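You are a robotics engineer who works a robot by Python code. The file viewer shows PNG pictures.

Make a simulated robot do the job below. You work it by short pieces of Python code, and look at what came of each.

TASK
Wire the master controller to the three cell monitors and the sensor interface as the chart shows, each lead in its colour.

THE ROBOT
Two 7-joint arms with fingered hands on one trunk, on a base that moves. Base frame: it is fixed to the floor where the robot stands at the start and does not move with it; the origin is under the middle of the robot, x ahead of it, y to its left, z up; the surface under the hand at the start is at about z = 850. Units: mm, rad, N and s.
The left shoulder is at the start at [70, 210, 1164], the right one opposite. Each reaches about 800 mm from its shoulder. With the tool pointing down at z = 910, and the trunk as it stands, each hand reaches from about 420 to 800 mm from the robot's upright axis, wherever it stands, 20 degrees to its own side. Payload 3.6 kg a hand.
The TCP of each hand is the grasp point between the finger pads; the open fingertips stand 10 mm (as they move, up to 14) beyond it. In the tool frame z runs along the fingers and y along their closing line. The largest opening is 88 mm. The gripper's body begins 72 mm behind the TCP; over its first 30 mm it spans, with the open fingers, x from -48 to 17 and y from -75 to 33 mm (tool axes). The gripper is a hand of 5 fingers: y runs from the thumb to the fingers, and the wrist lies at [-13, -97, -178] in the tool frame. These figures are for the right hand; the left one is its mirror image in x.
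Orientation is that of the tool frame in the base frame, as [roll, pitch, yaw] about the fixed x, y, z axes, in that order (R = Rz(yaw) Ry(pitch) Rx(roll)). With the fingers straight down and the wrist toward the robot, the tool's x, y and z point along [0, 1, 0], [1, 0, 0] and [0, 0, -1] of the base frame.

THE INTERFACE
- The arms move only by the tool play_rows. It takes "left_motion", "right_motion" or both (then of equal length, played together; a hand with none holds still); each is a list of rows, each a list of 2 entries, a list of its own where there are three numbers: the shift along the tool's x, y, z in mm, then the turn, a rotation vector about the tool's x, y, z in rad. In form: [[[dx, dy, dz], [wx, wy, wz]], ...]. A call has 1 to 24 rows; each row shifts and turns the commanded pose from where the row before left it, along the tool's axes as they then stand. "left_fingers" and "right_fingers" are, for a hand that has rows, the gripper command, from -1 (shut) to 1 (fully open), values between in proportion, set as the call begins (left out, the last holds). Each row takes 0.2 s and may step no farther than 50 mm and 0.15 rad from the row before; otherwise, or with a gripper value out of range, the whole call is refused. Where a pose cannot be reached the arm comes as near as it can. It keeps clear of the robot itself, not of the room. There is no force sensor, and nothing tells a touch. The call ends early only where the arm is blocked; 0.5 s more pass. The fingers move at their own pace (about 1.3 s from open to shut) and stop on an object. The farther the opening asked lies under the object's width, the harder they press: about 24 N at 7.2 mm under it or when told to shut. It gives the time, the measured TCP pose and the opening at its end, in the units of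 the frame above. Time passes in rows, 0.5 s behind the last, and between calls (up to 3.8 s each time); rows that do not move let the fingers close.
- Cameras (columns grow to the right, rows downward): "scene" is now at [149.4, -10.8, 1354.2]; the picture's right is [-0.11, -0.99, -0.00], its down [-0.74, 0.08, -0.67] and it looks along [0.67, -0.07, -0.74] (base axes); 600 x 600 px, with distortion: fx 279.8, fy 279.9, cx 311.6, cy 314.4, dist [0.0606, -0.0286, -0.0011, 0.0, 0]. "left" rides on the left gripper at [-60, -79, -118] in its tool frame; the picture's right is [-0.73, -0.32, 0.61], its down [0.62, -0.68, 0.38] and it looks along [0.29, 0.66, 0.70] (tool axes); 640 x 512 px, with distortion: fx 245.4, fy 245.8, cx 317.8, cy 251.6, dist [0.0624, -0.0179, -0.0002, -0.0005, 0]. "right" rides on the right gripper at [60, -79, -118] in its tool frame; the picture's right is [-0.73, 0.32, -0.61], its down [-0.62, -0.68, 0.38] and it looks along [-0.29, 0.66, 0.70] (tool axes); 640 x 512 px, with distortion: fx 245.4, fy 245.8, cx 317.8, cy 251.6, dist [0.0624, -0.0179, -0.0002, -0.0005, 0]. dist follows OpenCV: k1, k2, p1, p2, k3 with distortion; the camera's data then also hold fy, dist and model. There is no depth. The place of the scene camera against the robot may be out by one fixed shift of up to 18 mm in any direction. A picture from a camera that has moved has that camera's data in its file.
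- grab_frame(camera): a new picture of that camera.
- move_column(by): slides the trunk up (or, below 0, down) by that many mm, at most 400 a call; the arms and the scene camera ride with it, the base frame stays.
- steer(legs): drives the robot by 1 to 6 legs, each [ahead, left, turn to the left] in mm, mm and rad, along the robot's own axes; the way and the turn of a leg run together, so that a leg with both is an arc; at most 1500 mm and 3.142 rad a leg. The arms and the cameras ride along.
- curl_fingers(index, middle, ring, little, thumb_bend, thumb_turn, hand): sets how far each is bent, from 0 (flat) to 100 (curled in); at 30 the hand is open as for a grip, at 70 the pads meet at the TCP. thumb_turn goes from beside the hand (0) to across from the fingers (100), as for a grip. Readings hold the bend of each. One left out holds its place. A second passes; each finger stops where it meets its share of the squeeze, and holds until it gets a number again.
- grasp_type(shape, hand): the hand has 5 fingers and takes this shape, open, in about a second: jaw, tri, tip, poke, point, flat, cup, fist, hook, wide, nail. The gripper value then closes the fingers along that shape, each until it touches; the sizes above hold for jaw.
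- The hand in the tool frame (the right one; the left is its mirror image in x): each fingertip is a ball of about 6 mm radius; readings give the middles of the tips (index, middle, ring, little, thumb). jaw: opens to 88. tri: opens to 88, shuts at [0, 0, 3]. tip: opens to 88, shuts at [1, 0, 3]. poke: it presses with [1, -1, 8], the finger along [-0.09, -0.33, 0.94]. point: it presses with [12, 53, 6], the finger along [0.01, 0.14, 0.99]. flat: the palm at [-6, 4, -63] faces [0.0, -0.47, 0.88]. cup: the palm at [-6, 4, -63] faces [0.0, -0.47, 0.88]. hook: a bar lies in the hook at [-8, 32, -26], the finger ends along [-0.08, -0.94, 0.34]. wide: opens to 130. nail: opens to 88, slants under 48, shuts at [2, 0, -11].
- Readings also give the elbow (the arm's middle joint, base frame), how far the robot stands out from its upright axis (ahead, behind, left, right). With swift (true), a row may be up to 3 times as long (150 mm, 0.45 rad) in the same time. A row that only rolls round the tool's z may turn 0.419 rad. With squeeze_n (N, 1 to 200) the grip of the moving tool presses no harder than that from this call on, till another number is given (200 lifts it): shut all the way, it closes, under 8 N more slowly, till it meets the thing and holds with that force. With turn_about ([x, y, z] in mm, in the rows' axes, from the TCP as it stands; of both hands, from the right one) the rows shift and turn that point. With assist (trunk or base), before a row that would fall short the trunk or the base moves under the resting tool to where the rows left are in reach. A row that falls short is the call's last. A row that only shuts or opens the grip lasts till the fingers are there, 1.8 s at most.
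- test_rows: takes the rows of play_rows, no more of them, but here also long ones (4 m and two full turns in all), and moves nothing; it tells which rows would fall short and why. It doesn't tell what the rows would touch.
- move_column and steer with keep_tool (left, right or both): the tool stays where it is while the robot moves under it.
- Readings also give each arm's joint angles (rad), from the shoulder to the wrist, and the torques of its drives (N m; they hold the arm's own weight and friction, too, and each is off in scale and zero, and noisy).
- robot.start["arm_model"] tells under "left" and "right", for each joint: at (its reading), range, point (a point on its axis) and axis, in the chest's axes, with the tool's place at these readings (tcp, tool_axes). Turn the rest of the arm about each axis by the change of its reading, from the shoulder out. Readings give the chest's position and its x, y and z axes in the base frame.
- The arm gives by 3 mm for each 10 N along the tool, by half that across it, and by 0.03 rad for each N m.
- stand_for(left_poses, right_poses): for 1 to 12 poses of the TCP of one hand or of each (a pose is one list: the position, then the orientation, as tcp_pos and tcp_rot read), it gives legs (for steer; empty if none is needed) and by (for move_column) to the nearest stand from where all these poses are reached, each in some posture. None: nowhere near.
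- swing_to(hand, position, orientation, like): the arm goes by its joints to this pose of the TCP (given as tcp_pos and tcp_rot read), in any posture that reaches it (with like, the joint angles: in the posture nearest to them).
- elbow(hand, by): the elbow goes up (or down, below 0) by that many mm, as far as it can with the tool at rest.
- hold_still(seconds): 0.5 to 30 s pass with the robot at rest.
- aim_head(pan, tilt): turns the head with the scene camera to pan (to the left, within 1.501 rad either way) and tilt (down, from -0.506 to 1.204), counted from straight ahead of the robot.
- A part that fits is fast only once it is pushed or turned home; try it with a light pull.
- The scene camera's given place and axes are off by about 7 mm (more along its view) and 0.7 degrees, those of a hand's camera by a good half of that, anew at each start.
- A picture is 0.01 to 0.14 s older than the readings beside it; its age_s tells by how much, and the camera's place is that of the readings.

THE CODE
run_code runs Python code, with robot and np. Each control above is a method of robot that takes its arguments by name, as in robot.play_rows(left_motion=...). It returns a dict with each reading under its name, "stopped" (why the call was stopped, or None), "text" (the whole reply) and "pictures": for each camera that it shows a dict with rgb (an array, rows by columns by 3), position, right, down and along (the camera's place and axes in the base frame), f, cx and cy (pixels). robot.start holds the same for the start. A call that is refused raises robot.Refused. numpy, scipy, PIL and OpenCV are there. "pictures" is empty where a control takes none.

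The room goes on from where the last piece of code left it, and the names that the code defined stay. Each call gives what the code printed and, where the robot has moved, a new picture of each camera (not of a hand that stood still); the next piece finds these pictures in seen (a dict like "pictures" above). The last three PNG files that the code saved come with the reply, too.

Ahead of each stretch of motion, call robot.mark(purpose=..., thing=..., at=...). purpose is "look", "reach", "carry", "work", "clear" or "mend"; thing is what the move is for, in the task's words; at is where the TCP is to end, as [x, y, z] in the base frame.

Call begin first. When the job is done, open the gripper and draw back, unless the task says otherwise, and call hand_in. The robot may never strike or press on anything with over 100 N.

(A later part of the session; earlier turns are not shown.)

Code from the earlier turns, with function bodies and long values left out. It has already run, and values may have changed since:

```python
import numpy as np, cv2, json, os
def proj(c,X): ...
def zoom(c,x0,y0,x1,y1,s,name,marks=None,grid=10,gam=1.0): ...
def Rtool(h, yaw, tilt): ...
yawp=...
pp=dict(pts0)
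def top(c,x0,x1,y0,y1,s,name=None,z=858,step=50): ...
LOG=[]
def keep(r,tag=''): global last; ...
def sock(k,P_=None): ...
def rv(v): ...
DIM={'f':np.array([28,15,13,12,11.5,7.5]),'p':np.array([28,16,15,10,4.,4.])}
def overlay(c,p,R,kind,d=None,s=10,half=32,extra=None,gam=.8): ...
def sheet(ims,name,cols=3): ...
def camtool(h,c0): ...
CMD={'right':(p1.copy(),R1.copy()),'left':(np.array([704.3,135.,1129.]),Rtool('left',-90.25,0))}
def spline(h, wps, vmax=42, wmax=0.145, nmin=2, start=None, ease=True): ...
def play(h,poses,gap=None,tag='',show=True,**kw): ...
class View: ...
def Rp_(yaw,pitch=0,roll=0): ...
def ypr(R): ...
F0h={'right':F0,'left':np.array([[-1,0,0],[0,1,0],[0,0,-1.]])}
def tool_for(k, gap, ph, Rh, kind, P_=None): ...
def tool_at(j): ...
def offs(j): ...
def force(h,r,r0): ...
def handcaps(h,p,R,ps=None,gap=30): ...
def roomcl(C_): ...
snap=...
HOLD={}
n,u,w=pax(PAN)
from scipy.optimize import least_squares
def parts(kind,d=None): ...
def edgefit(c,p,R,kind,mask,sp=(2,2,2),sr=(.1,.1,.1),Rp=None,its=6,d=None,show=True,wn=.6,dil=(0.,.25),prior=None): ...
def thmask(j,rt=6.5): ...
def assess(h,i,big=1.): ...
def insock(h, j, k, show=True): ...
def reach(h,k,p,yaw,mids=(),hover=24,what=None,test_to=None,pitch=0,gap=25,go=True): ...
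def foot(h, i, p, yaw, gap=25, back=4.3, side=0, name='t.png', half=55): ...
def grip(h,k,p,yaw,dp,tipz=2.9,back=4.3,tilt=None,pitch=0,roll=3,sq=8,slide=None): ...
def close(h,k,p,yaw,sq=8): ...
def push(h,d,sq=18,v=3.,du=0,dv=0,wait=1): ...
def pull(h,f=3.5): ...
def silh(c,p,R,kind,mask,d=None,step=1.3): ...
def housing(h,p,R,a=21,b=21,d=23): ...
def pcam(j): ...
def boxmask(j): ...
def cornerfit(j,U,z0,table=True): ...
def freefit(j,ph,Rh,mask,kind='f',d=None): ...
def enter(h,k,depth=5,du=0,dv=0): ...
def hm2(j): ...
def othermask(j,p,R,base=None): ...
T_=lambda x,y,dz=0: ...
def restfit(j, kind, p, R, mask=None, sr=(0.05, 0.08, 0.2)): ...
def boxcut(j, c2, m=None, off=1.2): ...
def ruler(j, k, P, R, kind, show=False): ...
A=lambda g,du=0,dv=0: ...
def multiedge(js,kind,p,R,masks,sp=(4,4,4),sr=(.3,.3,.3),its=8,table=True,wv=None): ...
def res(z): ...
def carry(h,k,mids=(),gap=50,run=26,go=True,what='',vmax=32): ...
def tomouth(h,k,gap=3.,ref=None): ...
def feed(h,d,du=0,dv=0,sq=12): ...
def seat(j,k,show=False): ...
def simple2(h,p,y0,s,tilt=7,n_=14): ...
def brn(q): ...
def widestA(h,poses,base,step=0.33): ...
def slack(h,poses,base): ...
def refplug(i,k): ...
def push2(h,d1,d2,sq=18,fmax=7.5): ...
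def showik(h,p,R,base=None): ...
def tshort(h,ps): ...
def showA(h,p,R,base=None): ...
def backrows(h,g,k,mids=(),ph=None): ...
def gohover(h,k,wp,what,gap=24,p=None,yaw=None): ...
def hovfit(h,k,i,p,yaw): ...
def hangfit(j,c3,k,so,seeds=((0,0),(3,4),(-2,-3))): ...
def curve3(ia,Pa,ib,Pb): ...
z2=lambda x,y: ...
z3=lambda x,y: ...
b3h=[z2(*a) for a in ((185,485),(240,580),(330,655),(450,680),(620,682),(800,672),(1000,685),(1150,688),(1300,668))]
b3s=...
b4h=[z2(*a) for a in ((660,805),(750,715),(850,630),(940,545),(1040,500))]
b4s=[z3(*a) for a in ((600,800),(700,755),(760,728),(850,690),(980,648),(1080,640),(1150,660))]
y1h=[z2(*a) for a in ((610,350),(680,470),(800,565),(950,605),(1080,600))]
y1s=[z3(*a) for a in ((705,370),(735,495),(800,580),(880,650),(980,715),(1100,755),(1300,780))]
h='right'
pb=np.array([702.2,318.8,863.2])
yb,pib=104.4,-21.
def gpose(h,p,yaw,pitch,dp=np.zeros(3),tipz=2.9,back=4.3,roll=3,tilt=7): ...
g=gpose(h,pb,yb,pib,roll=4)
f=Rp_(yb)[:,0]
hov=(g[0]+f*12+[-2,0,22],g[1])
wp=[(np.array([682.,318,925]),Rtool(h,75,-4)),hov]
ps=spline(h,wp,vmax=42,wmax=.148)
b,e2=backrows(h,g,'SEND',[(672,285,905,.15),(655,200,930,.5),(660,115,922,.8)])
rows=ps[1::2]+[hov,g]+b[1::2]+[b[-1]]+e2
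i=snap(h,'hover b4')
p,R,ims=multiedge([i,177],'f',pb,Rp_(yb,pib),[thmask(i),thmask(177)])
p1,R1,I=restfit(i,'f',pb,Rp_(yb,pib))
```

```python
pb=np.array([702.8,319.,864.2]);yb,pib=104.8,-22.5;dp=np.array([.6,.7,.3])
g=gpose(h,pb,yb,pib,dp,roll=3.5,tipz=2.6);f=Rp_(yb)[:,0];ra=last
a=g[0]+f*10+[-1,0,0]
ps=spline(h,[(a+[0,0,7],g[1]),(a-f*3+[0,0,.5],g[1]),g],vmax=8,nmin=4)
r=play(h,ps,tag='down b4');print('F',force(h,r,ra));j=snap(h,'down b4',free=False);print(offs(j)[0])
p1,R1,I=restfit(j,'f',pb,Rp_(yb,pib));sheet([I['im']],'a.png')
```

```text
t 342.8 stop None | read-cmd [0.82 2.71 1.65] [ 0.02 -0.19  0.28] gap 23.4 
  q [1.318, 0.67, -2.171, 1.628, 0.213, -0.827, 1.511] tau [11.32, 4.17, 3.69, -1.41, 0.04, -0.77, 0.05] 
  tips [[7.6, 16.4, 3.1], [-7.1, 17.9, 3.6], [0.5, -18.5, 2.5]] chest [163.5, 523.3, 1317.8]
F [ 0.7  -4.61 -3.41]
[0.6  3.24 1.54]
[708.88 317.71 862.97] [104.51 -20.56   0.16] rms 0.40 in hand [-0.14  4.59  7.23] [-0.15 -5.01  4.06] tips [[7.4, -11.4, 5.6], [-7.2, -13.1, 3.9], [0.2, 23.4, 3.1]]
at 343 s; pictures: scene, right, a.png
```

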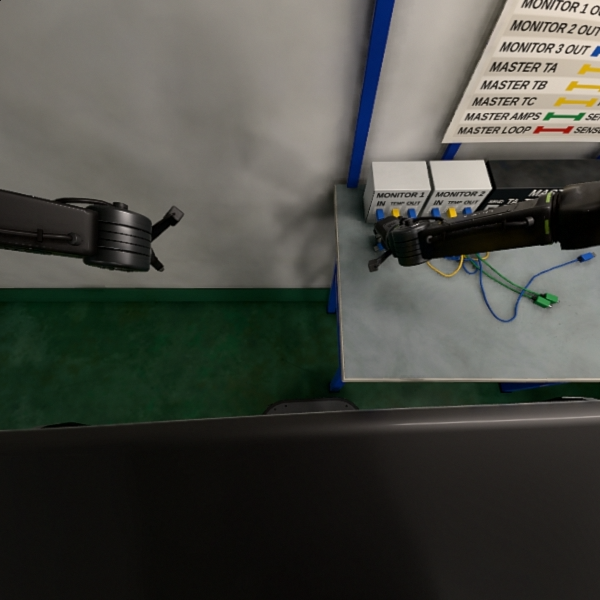

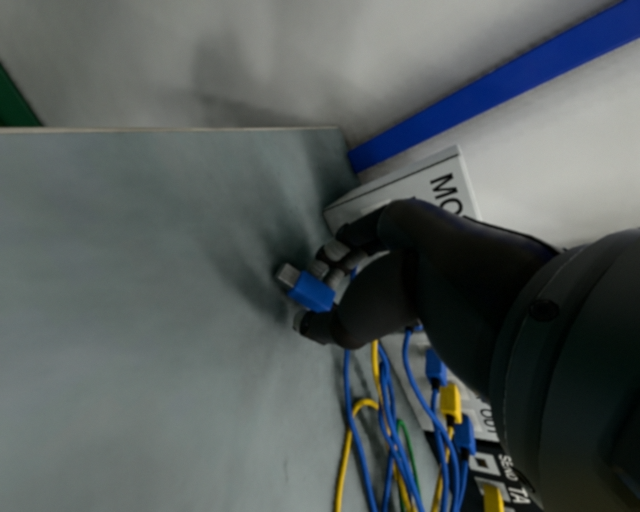

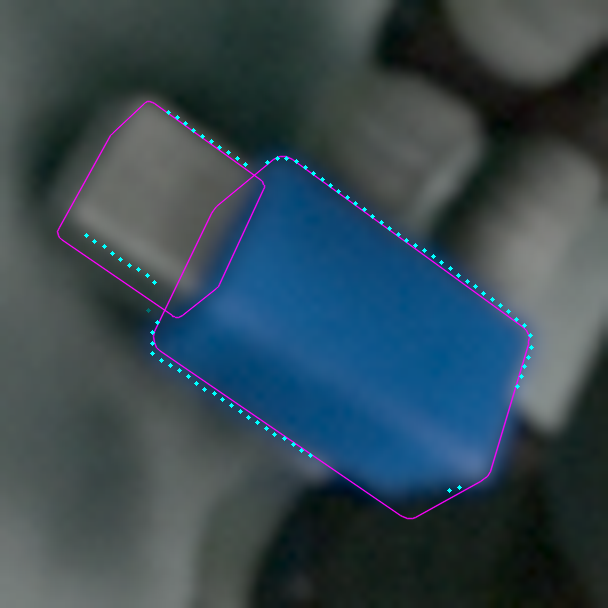

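```python
s=snap('scene','down b4')
zoom(LOG[s]['c'],355,200,445,275,14,'a.png',gam=.5,grid=5)
c_=pcam(j);a=LOG[j]['c']['rgb']
zoom(LOG[j]['c'],260,190,440,380,7,'b.png',gam=.55,marks=None)
pt,Rt=tool_at(j);print(pt,ypr(Rt@F0h[h]))
for nm,X in (('M1IN rear',sock('M1IN')-n*28),('relief end',sock('M1IN')-n*38),('M1T rear',sock('M1T')-n*28),('M1T relief',sock('M1T')-n*38),('strand',np.array([731.1,324.5,893.8])),('strand2',np.array([725.9,314.4,887.8])),('y1',np.array([720.4,281.1,894.]))):
    print(nm,np.round(Rt.T@(X-pt),1),proj(c_,X)[0])
print(np.array(r['right_fingertips']))
```

```text
[703.48 318.33 869.59] [105.02 -15.57  -3.74]
M1IN rear [-10.4  57.9 -24.6] [371.73 231.85]
relief end [ -7.6  48.4 -26. ] [368.17 236.81]
M1T rear [-47.2  45.3 -15.1] [391.26 278.24]
M1T relief [-44.3  35.8 -16.5] [388.75 285.  ]
strand [ -7.6  29.7 -21.1] [357.57 258.02]
strand2 [-14.1  21.6 -13.6] [353.52 276.42]
y1 [-45.4   7.5 -12.2] [379.29 320.21]
[[  7.6  16.4   3.1]
 [ -7.1  17.9   3.6]
 [-21.   -6.1 -46.7]
 [-30.9  -6.4 -52.4]
 [  0.5 -18.5   2.5]]
at 344 s; pictures: a.png, b.png
```

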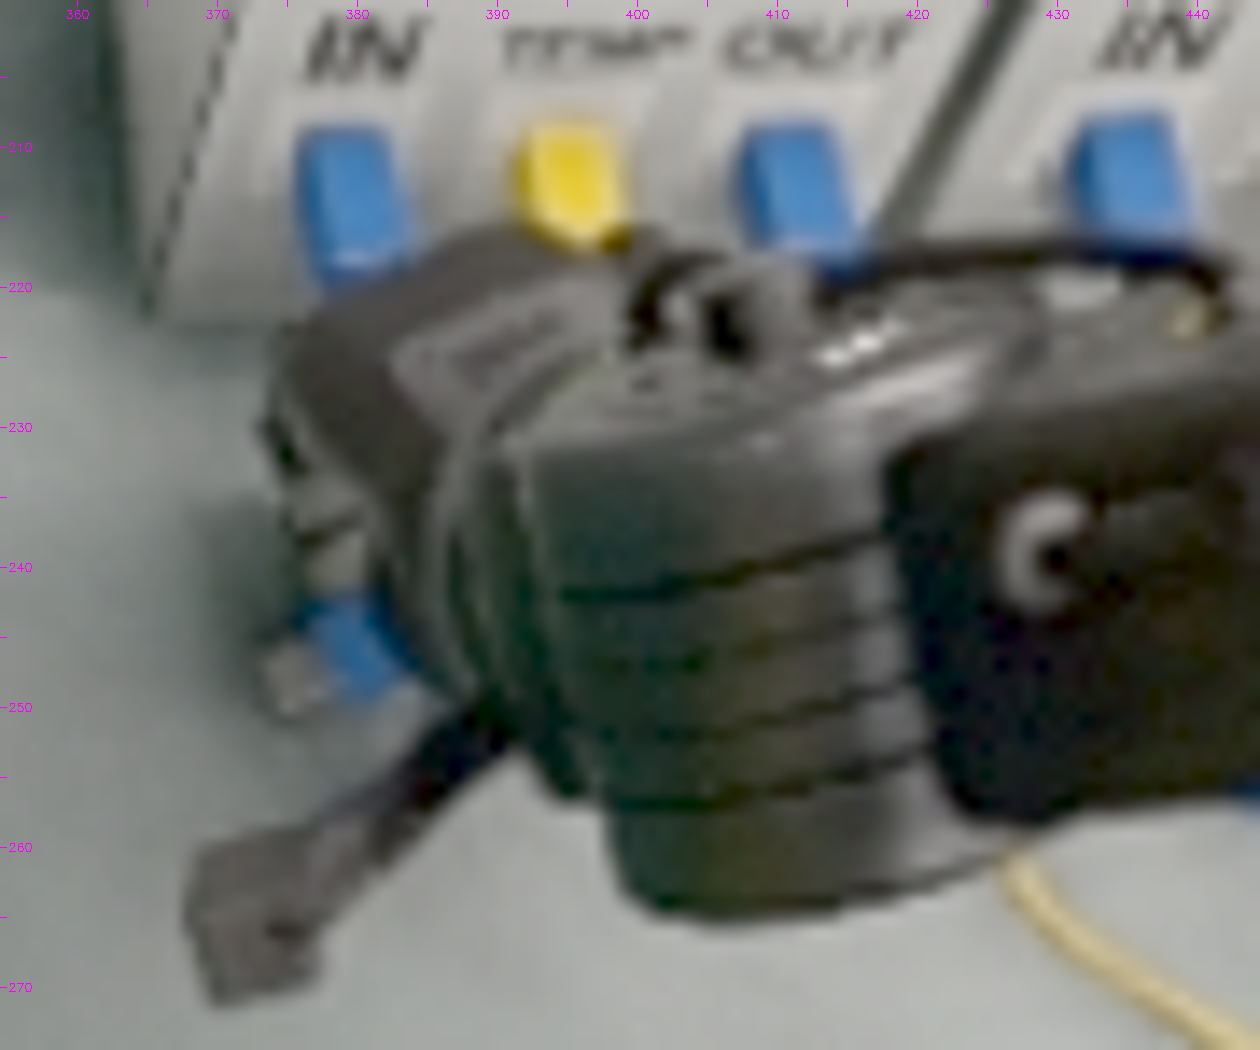

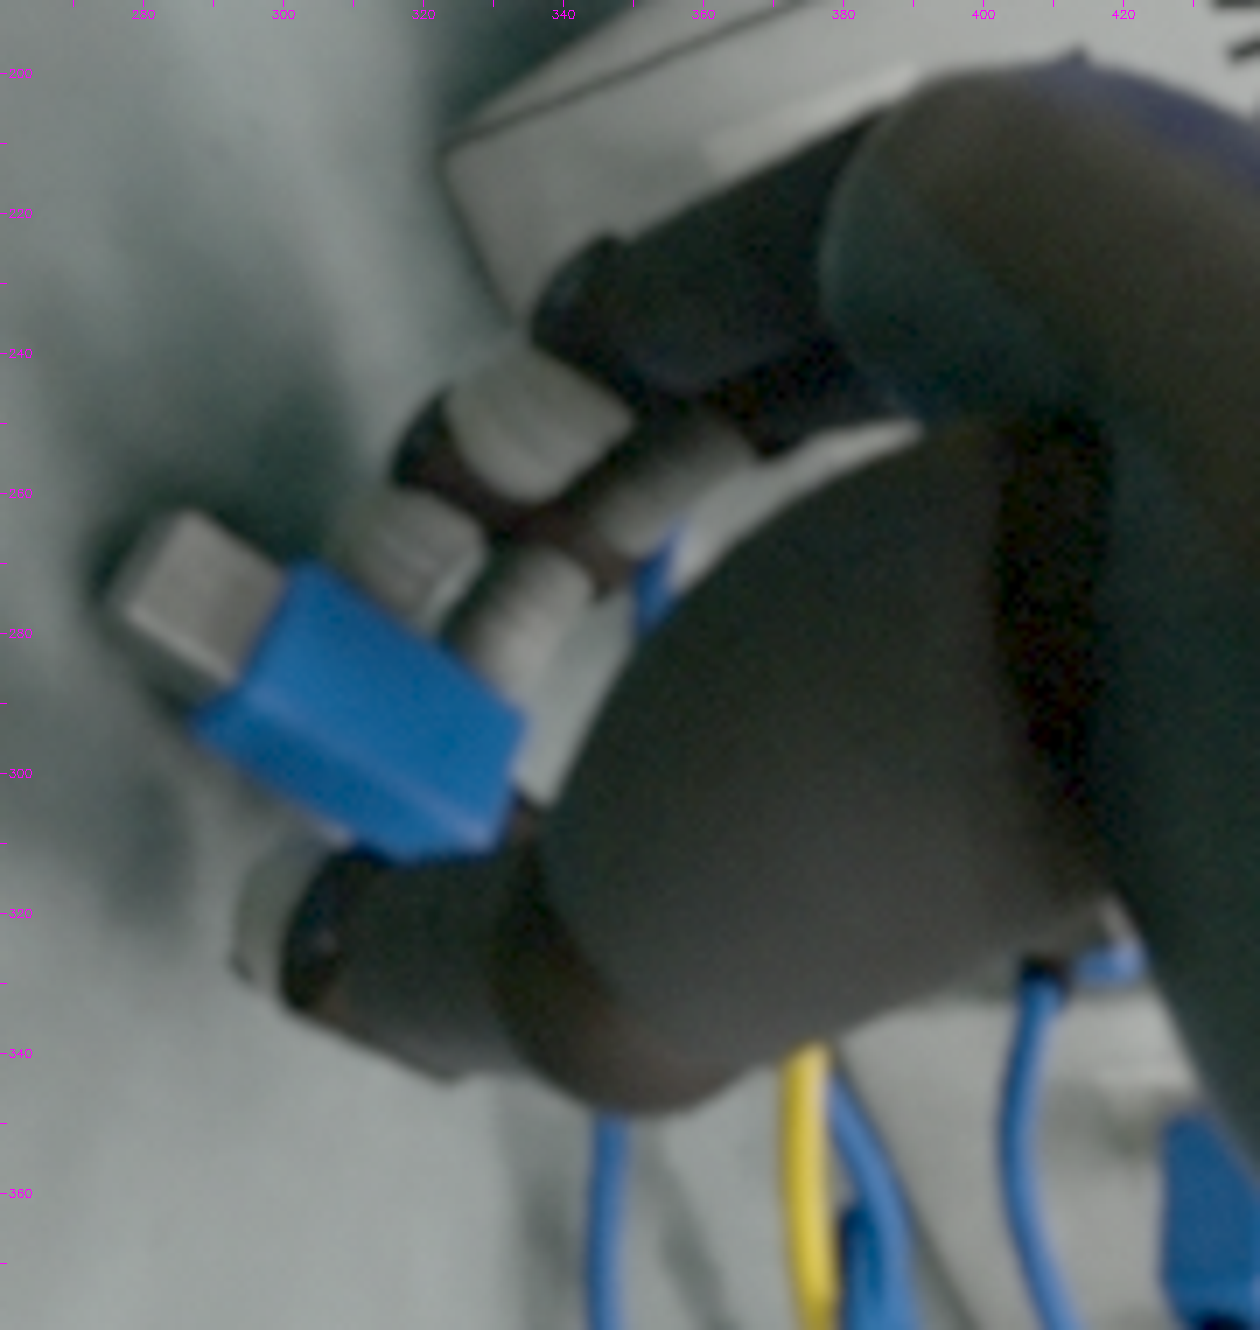

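```python
ms=np.zeros((600,600),np.uint8);cv2.fillPoly(ms,[np.array([[368,241],[376,243],[378,246],[383,250],[381,254],[368,256]],np.int32)],1)
for p0_,pi in (((708.9,317.7,863),-20.5),((705,319.5,865),-24)):
    p,R,ims=multiedge([j,s],'f',p0_,Rp_(104.5,pi),[thmask(j),ms])
    T=np.array(r[h+'_fingertips'])[[0,1,4]]@Rt.T+pt;print('in hand',Rt.T@(p-pt),ypr(F0h[h].T@Rt.T@R),'tips',np.round((T-p)@R,1).tolist())
    sheet(ims+[overlay(pcam(s),p,R,'f',s=20,half=15,gam=.6)],'a.png' if pi==-20.5 else 'b.png')
```

```text
[708.83 317.73 863.01] [104.76 -20.9    1.27] cost 6.8 sd [1.14 0.68 1.06 8.72 1.65 1.66]
in hand [-0.12  4.55  7.18] [ 0.11 -5.33  5.1 ] tips [[7.3, -11.4, 5.8], [-7.3, -13.0, 4.1], [0.2, 23.4, 2.7]]
[708.45 317.99 863.3 ] [104.27 -21.45   2.13] cost 7.1 sd [1.39 0.83 1.28 9.62 1.87 1.78]
in hand [0.13 4.28 6.78] [-0.31 -5.91  6.09] tips [[7.1, -11.5, 5.7], [-7.4, -13.3, 3.9], [-0.2, 23.1, 1.8]]
at 344 s; pictures: a.png, b.png
```

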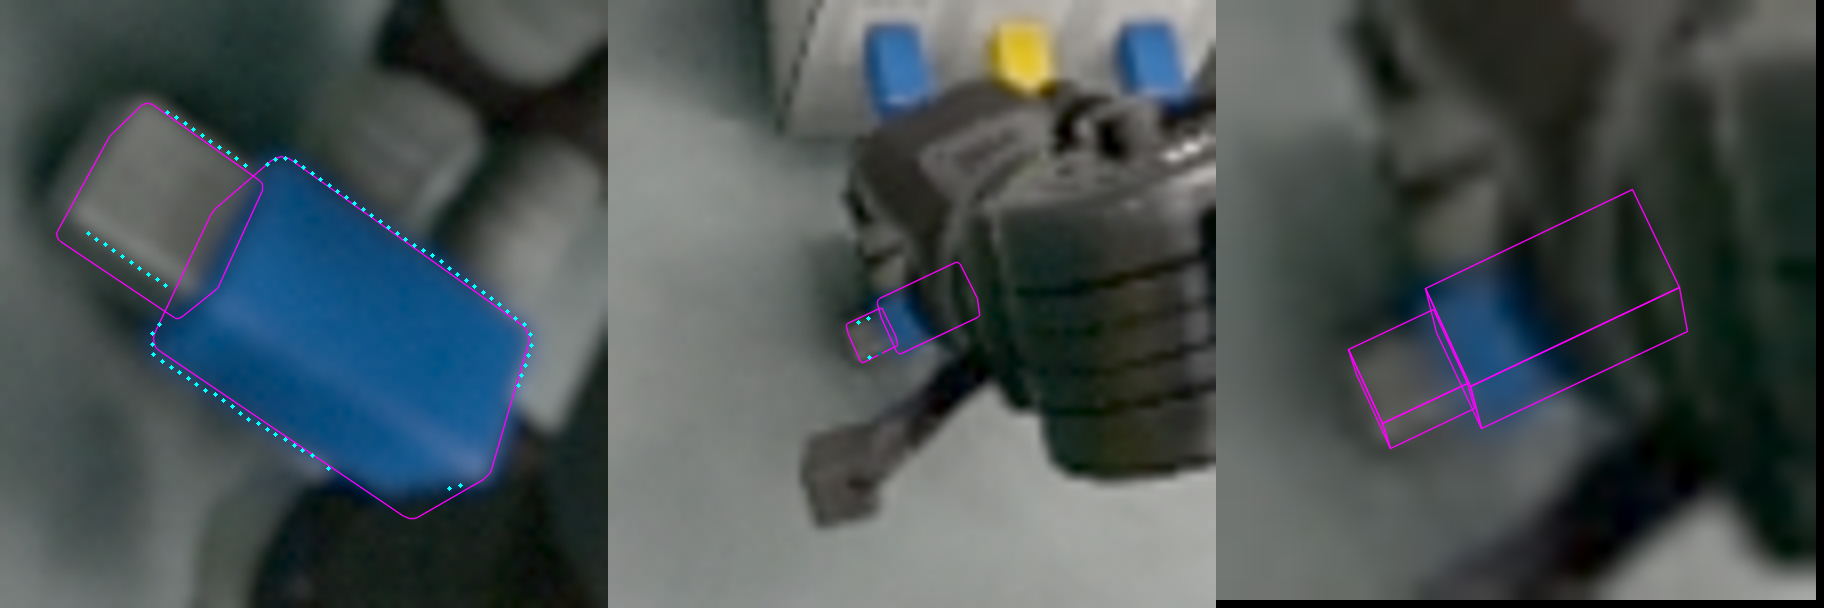

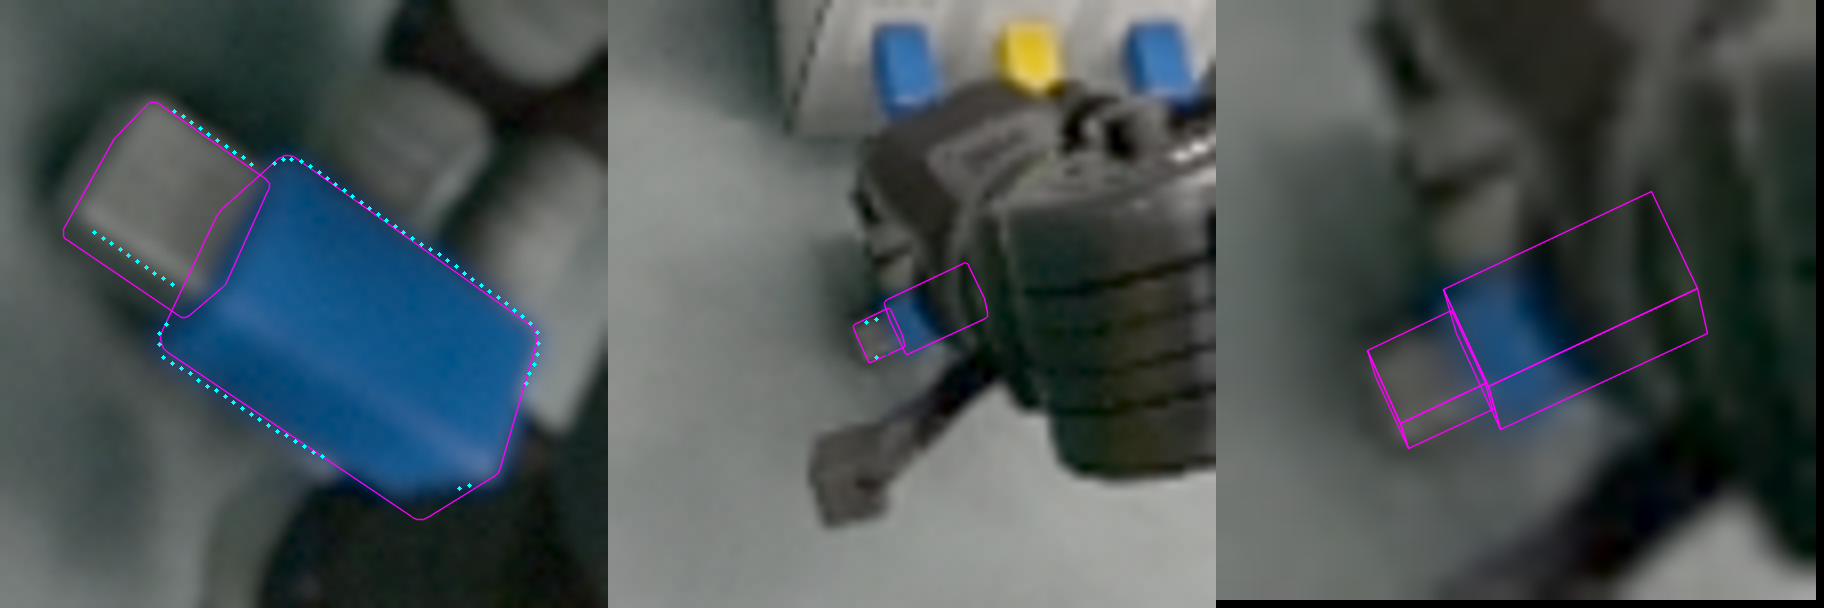

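```python
cp,cR=CMD[h];Y=Rtool(h,yb,0)[:,1];f3=Rp_(yb,-21)[:,0]
tgt=cp-Y*7.5-f3*1.5+cR[:,2]*1.8
r=play(h,spline(h,[(cp-Y*5,cR),(tgt,cR)],vmax=4,nmin=3),gap=20,tag='shift b4');print('F',force(h,r,ra));j=snap(h,'shift b4',free=False);s=snap('scene','shift b4');print(offs(j)[0])
p1,R1,I=restfit(j,'f',np.array([708.4,318,863.3])-Y*6,Rp_(yb,-21));sheet([I['im'],overlay(pcam(s),p1,R1,'f',s=20,half=15,gam=.6)],'a.png')
```

```text
t 344.9 stop None | read-cmd [0.48 1.72 0.45] [-0.   -0.09  0.13] gap 19.5 
  q [1.311, 0.689, -2.171, 1.644, 0.199, -0.833, 1.517] tau [11.74, 2.95, 4.49, 0.02, -0.24, -0.43, 0.15] 
  tips [[7.0, 16.5, 2.9], [-7.4, 16.0, 3.4], [0.1, -17.4, 2.9]] chest [165.0, 523.5, 1318.2]
F [-0.33 -2.32 -0.38]
[ 1.15  1.17 -0.15]
[699.88 313.74 862.05] [115.66 -18.19   0.33] rms 0.47 in hand [1.73 2.45 4.51] [10.44 -2.28  0.98] tips [[2.6, -14.7, 2.0], [-11.5, -11.7, 0.9], [1.9, 19.8, 1.4]]
at 345 s; pictures: scene, right, a.png
```

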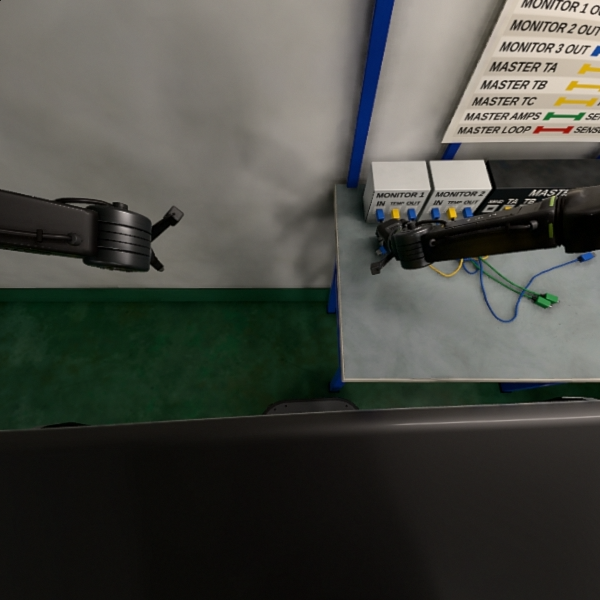

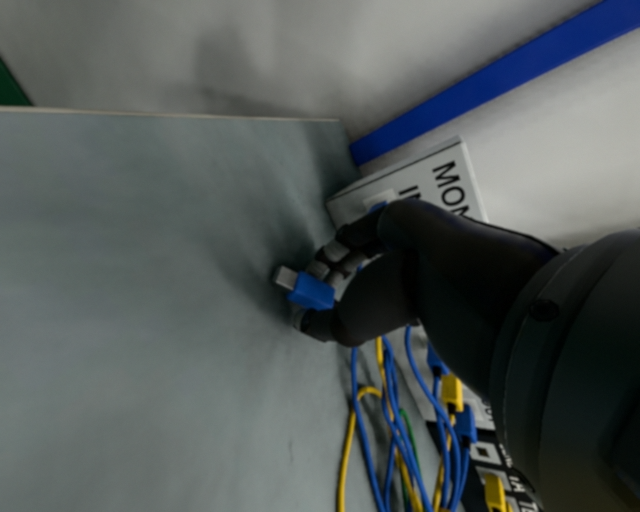

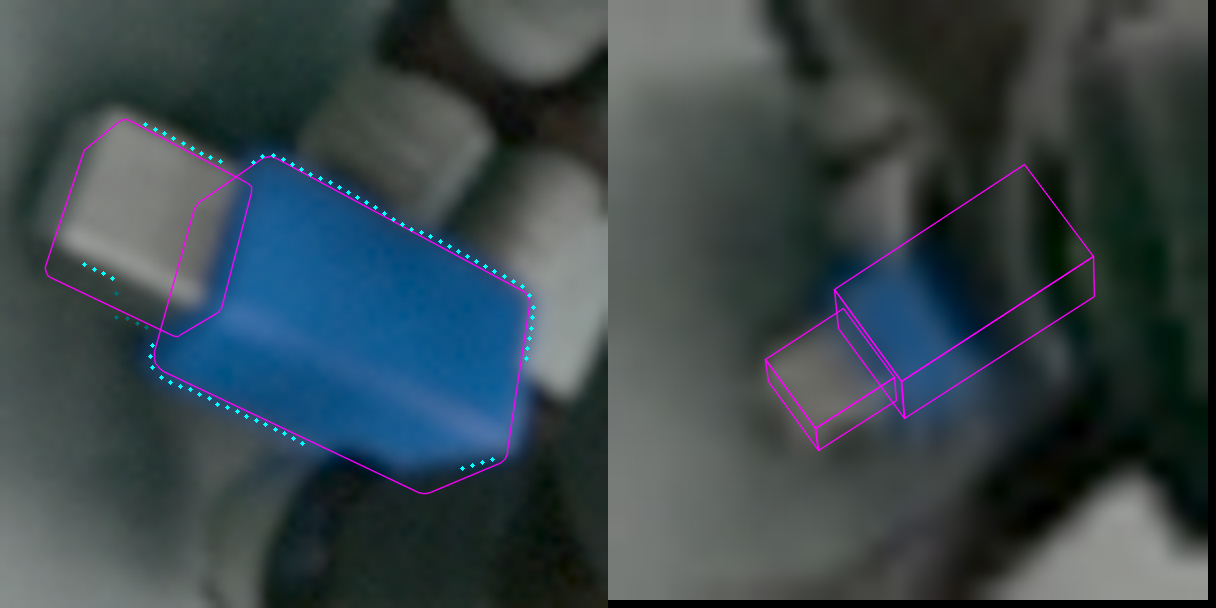

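```python
cp,cR=CMD[h];ra2=last
r=play(h,[(cp-f3*1.5,cR),(cp-f3*1.5,cR)],gap=0,squeeze_n=8,tag='close b4');print('F',force(h,r,ra));j=snap(h,'closed b4',free=False);s=snap('scene','closed b4');print(offs(j)[0])
pt,Rt=tool_at(j);ct=camtool(h,LOG[j]['c']);T=np.array(r[h+'_fingertips'])[[0,1,4]]
def pinchfit(h,j,kind,ph0,Rh0,wt=1.,sp=(3,3,3),sr=(.08,.12,.15),half=12.0):
    # edges plus the fingertips, which lie on the two sides of the body
    ct=camtool(h,LOG[j]['c']);T=np.array(LOG[j]['r'][h+'_fingertips'])[[0,1,4]];m=thmask(j);z=np.zeros(7);z[6]=.25;pr=np.r_[sp,sr];sg=np.sign(((T-ph0)@Rh0)[:,1])
    for it in range(8):
        p,R=ph0+z[:3],Rh0@rv(z[3:6]);_,_,I=edgefit(ct,p,R,kind,m,sp=(1e-3,)*3,sr=(1e-3,)*3,dil=(z[6],1e-3),its=1 if it<4 else 3,show=False,wn=.3);a,V,Tq,nn,w_=I['obs']
        def f(z):
            p,R=ph0+z[:3],Rh0@rv(z[3:6]);ty=((T-p)@R)[:,1]
            return np.r_[w_*(((proj(ct,V@R.T+p)-Tq)*nn).sum(1)+z[6]*(a==0)),z[:6]/pr,(z[6]-.25)/.08,wt*(ty[0]-ty[1])/.9,wt*((ty[0]+ty[1])/2+ty[2])/2/.45]
        o=least_squares(f,z,loss='soft_l1',f_scale=1.,x_scale=[1,1,1,.05,.05,.05,.1]);z=o.x
    p,R=ph0+z[:3],Rh0@rv(z[3:6]);sd=np.sqrt(np.diag(np.linalg.inv(o.jac.T@o.jac)))
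    print('in hand',p,ypr(F0h[h].T@R),'tip',p+R[:,0]*(14+DIM[kind][3]),'dil %.2f cost %.1f'%(z[6],o.cost),'sd',sd[:6]*[1,1,1,57,57,57],'tips',np.round((T-p)@R,1).tolist())
    return p,R,edgefit(ct,p,R,kind,m,sp=(1e-3,)*3,sr=(1e-3,)*3,dil=(z[6],1e-3),its=3)[2]['im']
ph,Rh,im=pinchfit(h,j,'f',np.array([3.,-1,3]),F0h[h]@Rp_(6,-4,2))
pw,Rw=pt+Rt@ph,Rt@Rh;print(pw,ypr(Rw),'lowest',min((V_@Rw.T+pw)[:,2].min() for V_ in parts('f')))
sheet([im,overlay(pcam(s),pw,Rw,'f',s=20,half=15,gam=.6)],'a.png')
# the same fit on earlier grips, as a check of the method
for jj,kd,g0 in ((157,'f',([4.74,-1.76,4.45],(3.05,-6.73,3.12))),(158,'f',([4.74,-1.76,4.45],(3.05,-6.73,3.12)))):
    print(LOG[jj]['tag']);pinchfit(h,jj,kd,np.array(g0[0]),F0h[h]@Rp_(*g0[1]))
```

```text
t 346.1 stop None | read-cmd [0.82 0.97 0.21] [ 0.08  0.05 -0.07] gap 12.2 
  q [1.311, 0.693, -2.171, 1.644, 0.201, -0.829, 1.515] tau [12.65, 1.67, 5.07, 0.16, -0.32, -0.32, 0.07] 
  tips [[7.0, 11.1, 2.9], [-6.8, 12.8, 2.9], [0.3, -12.8, 3.3]] chest [165.0, 523.3, 1318.2]
F [-0.25 -1.51  0.77]
[ 1.31  0.64 -0.2 ]
in hand [ 3.06 -0.81  2.48] [ 8.41 -3.43  4.89] tip [28.24 -4.53  4.01] dil 0.27 cost 9.3 sd [0.36 0.41 0.6  4.24 2.16 1.53] tips [[2.2, -12.3, 0.8], [-11.7, -12.1, -0.1], [-0.9, 12.1, -1.9]]
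[696.67 312.71 863.93] [113.4  -19.24   3.7 ] lowest 852.1055093006794
closed b3
in hand [ 4.65 -2.14  3.86] [ 4.52 -2.74  5.55] tip [30.04 -4.15  5.07] dil 0.26 cost 10.8 sd [0.38 0.43 0.65 4.53 2.54 1.92] tips [[1.6, -12.3, 2.4], [-14.0, -11.8, 0.7], [-3.2, 12.2, -0.7]]
so M1IN
in hand [ 3.98 -1.85  4.54] [ 9.67 -2.67  1.43] tip [29.09 -6.13  5.73] dil 0.20 cost 4.2 sd [0.48 0.65 0.98 3.67 2.73 1.69] tips [[2.4, -12.0, 0.5], [-12.6, -11.0, 1.0], [-1.4, 12.7, 1.0]]
at 346 s; pictures: scene, right, a.png
```

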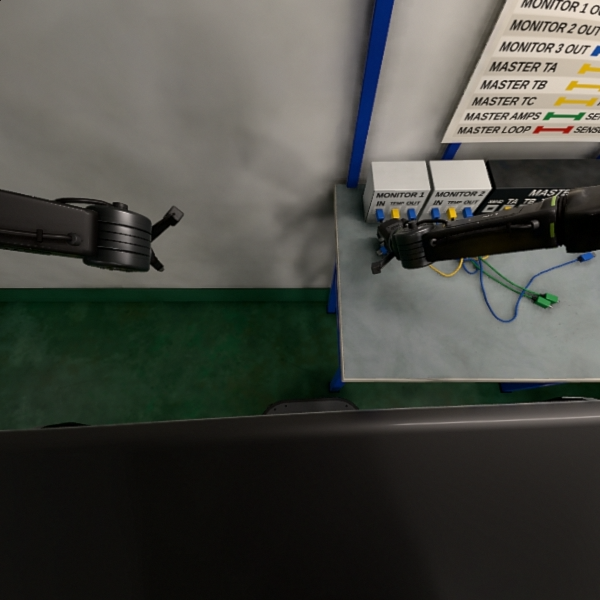

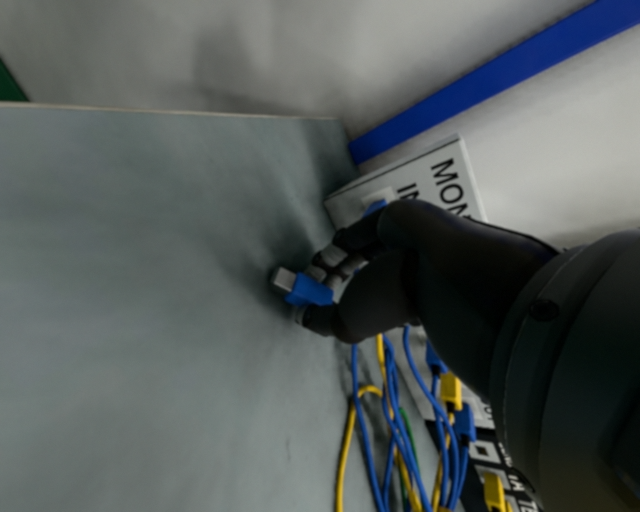

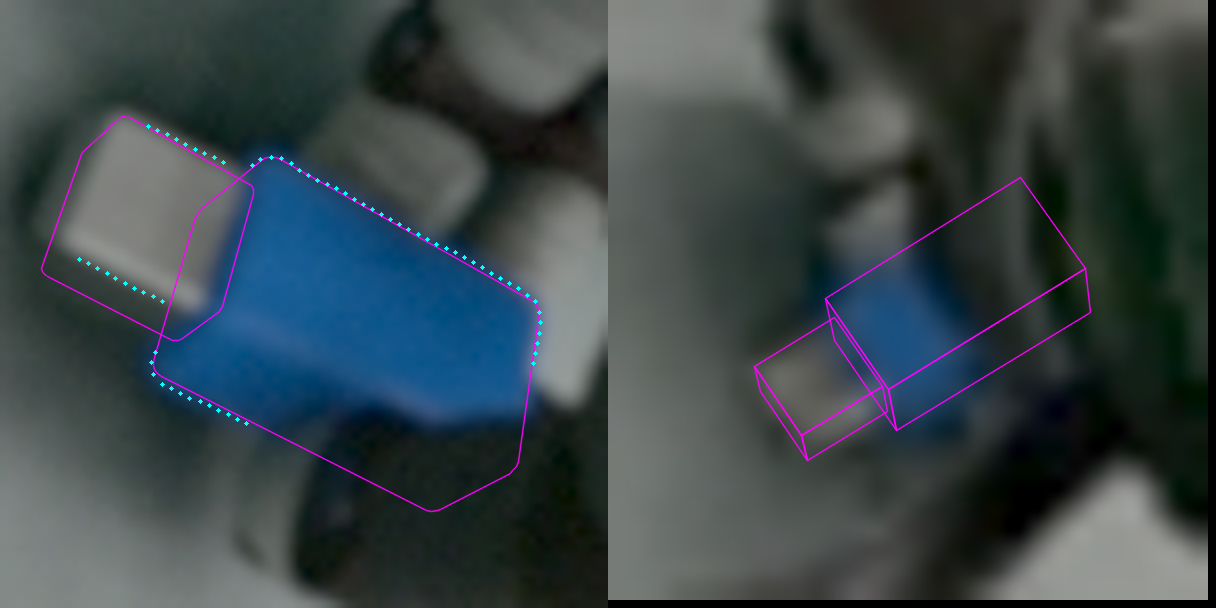

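```python
def pinchfit(h,j,kind,ph0,Rh0,wt=1.,sp=(3,3,3),sr=(.05,.12,.15),table=False,wn=0.,prior=None,mask=None):
    ct=camtool(h,LOG[j]['c']);T=np.array(LOG[j]['r'][h+'_fingertips'])[[0,1,4]];m=thmask(j) if mask is None else mask;z=np.zeros(7);z[6]=.25;pr=np.r_[sp,sr];pt,Rt=tool_at(j)
    low=lambda p,R:min((V_@(Rt@R).T+pt+Rt@p)[:,2].min() for V_ in parts(kind))
    for it in range(8):
        p,R=ph0+z[:3],Rh0@rv(z[3:6]);_,_,I=edgefit(ct,p,R,kind,m,sp=(1e-3,)*3,sr=(1e-3,)*3,dil=(z[6],1e-3),its=1 if it<4 else 3,show=False,wn=wn);a,V,Tq,nn,w_=I['obs']
        def f(z):
            p,R=ph0+z[:3],Rh0@rv(z[3:6]);ty=((T-p)@R)[:,1]
            return np.r_[w_*(((proj(ct,V@R.T+p)-Tq)*nn).sum(1)+z[6]*(a==0)),z[:6]/pr,(z[6]-.25)/.08,wt*(ty[0]-ty[1])/.9,wt*((ty[0]+ty[1])/2+ty[2])/2/.45,table*(low(p,R)-850.75)/.5]
        o=least_squares(f,z,loss='soft_l1',f_scale=1.,x_scale=[1,1,1,.05,.05,.05,.1]);z=o.x
    p,R=ph0+z[:3],Rh0@rv(z[3:6]);sd=np.sqrt(np.diag(np.linalg.inv(o.jac.T@o.jac)))
    print('in hand',p,ypr(F0h[h].T@R),'tip',p+R[:,0]*(14+DIM[kind][3]),'dil %.2f cost %.1f low %.1f'%(z[6],o.cost,low(p,R)),'tips',np.round((T-p)@R,1).tolist())
    return p,R,edgefit(ct,p,R,kind,m,sp=(1e-3,)*3,sr=(1e-3,)*3,dil=(z[6],1e-3),its=3,wn=wn)[2]['im']
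jc=j
print('check');pinchfit(h,157,'f',np.array([4.74,-1.76,4.45]),F0h[h]@Rp_(3.05,-6.73,3.12));pinchfit(h,158,'f',np.array([4.74,-1.76,4.45]),F0h[h]@Rp_(3.05,-6.73,3.12));pinchfit(h,158,'f',np.array([4.74,-1.76,4.45]),F0h[h]@Rp_(3.05,-6.73,3.12),wn=.6)
print('now')
pinchfit(h,j,'f',np.array([3.,-1,3]),F0h[h]@Rp_(6,-6,3))
ph,Rh,im=pinchfit(h,j,'f',np.array([3.,-1,3]),F0h[h]@Rp_(6,-6,3),table=True)
pw,Rw=pt+Rt@ph,Rt@Rh
sheet([im,overlay(pcam(s),pw,Rw,'f',s=20,half=15,gam=.6)],'a.png')
```

```text
check
in hand [ 4.73 -2.39  3.53] [ 6.93 -1.8   3.95] tip [30.04 -5.46  4.33] dil 0.26 cost 2.2 low 850.6 tips [[1.0, -12.7, 1.7], [-14.6, -11.4, 0.3], [-2.8, 12.1, -0.6]]
in hand [ 3.95 -1.84  4.57] [ 8.96 -3.42  2.78] tip [29.09 -5.81  6.08] dil 0.19 cost 4.1 low 892.5 tips [[2.6, -12.0, 0.9], [-12.4, -11.1, 1.2], [-1.6, 12.7, 0.7]]
in hand [ 3.96 -1.84  4.54] [ 9.38 -3.35  2.65] tip [29.08 -5.99  6.03] dil 0.19 cost 4.3 low 892.5 tips [[2.5, -12.0, 0.8], [-12.5, -11.0, 1.1], [-1.5, 12.7, 0.7]]
now
in hand [ 3.15 -0.91  2.4 ] [ 9.62 -3.78  3.9 ] tip [28.24 -5.16  4.08] dil 0.26 cost 1.0 low 852.1 tips [[1.8, -12.5, 0.5], [-12.0, -11.9, -0.5], [-0.8, 12.1, -1.8]]
in hand [ 3.02 -0.68  2.76] [ 8.4  -5.91  4.66] tip [28.11 -4.38  5.39] dil 0.27 cost 1.3 low 850.9 tips [[2.2, -12.2, 1.1], [-11.6, -12.0, -0.4], [-0.9, 12.3, -1.6]]
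at 346 s; pictures: a.png
```

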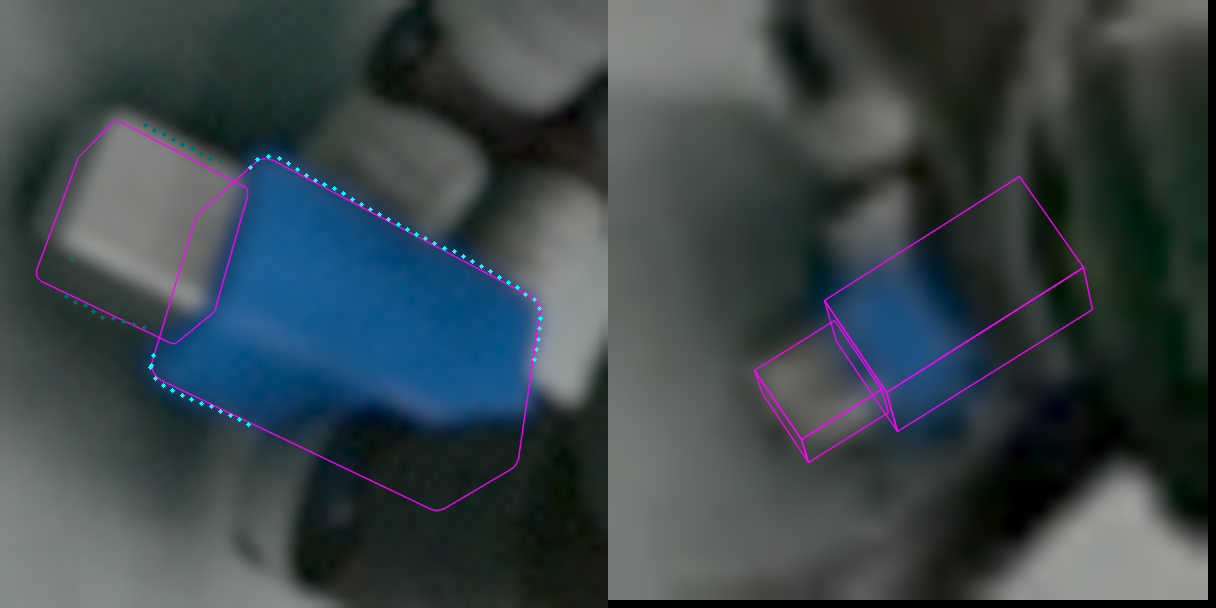

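```python
Rh=F0h[h]@Rp_(7.3,-7,4);tipv=np.array([28.1,-3.85,6.05]);ph=tipv-Rh[:,0]*25.5;print(ph)
HOLD[h]=dict(k='b4',i=jc,table=(ph,Rh),free=(ph,Rh),dil=.27)
cp,cR=CMD[h];ra=last
wp=[(cp+[-10,-3,18],Rtool(h,103,-11)),(np.array([668.,280,908]),Rtool(h,85,0)),(np.array([655.,195,928]),Rtool(h,45,7))]
ps=spline(h,wp,vmax=28,wmax=.148)
so=tool_for('SEND',50,ph,Rh,'f');pre=(so[0]-n*22,so[1]);ps2=spline(h,[(np.array([660.,115,922]),Rtool(h,12,7)),pre],vmax=28,start=ps[-1])
print(len(ps),len(ps2),tshort(h,ps+ps2[1::2]+[so,tool_for('SEND',-20,ph,Rh,'f')]))
robot.mark(purpose='carry',thing='blue lead to MASTER SEND',at=[round(float(v)) for v in sock('SEND')-n*15])
r=play(h,ps,gap=0,squeeze_n=11,tag='mid b4');i=snap(h,'mid b4');s=snap('scene','mid b4');print(offs(i)[0])
pinchfit(h,i,'f',np.array([3.,-1,3]),F0h[h]@Rp_(6,-6,3))
top(pcam(s),470,800,-120,380,3.4,'t.png');
```

```text
[ 3.   -0.63  2.94]
9 8 OK
t 348.5 stop None | read-cmd [ 1.  -0.3  0.3] [-0.23  0.02  0.02] gap 11.5 
  q [1.299, 1.07, -1.946, 1.892, 0.483, -1.164, 2.112] tau [9.56, 2.7, 5.55, 0.62, -0.31, -0.44, 0.02] 
  tips [[6.6, 12.2, 2.9], [-7.2, 13.0, 3.2], [0.2, -11.7, 2.1]] chest [164.5, 522.2, 1315.6]
[-0.34  0.1   0.18]
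in hand [ 1.57 -0.03  1.09] [ -0.05 -11.23   0.67] tip [26.58 -0.01  6.06] dil 0.29 cost 10.9 low 920.2 tips [[5.3, -12.2, -0.7], [-8.2, -13.1, -3.6], [-1.2, 11.6, -1.4]]
at 350 s; pictures: scene, right, t.png
```

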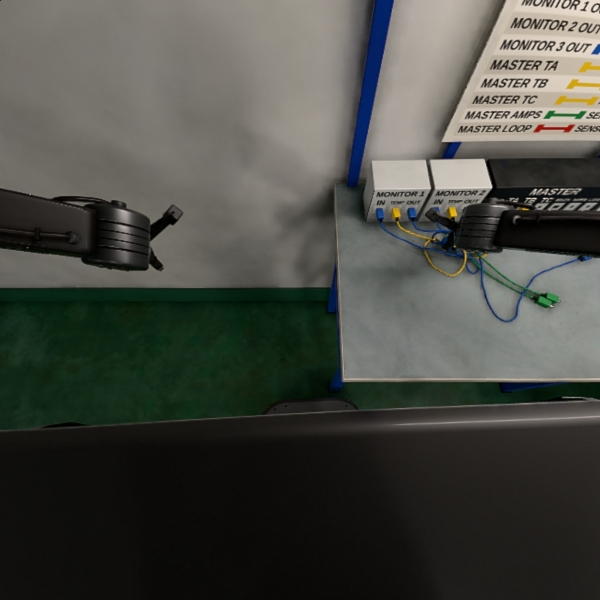

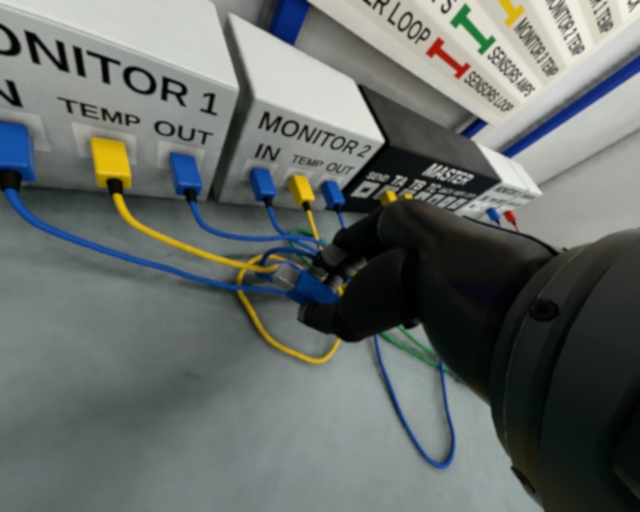

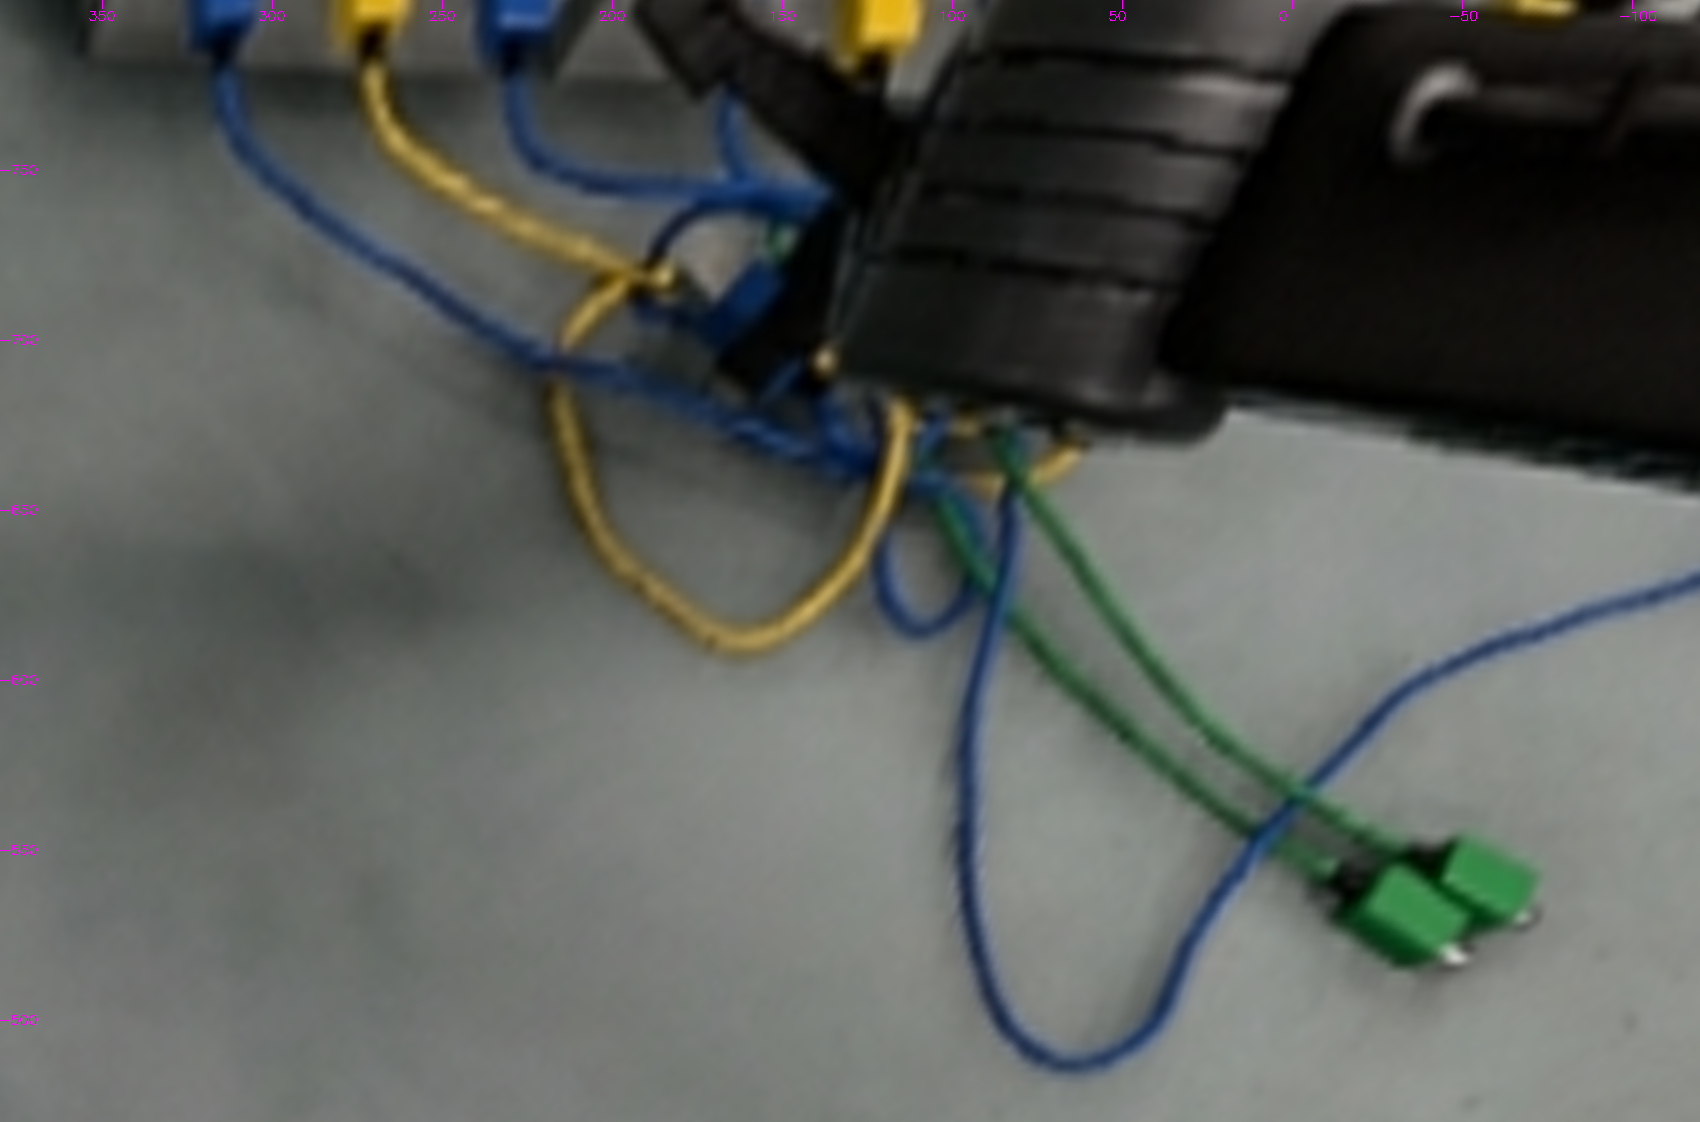

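```python
ct=camtool(h,LOG[i]['c']);ct0=camtool(h,LOG[jc]['c'])
sheet([overlay(ct0,ph,Rh,'f',s=9,half=42,gam=.6),overlay(ct,ph,Rh,'f',s=9,half=42,gam=.6)],'a.png')
for k in ('M1IN','M1T','M1OUT','M2IN','M2T','M2OUT'):
    r_=seat(i,k,True)
    if r_: print(k,round(r_[0],2),r_[2],'%.2f'%r_[1]['rms'])
```

```text
M1T -0.12 [4.43 0.25 1.28] 0.22
M1OUT 0.43 [ 2.67 -0.86 -1.34] 0.25
M2IN -0.6 [ 0.76 -0.93 -0.38] 0.21
M2T 0.41 [ 0.45 -1.35  0.13] 0.25
at 350 s; pictures: a.png
```

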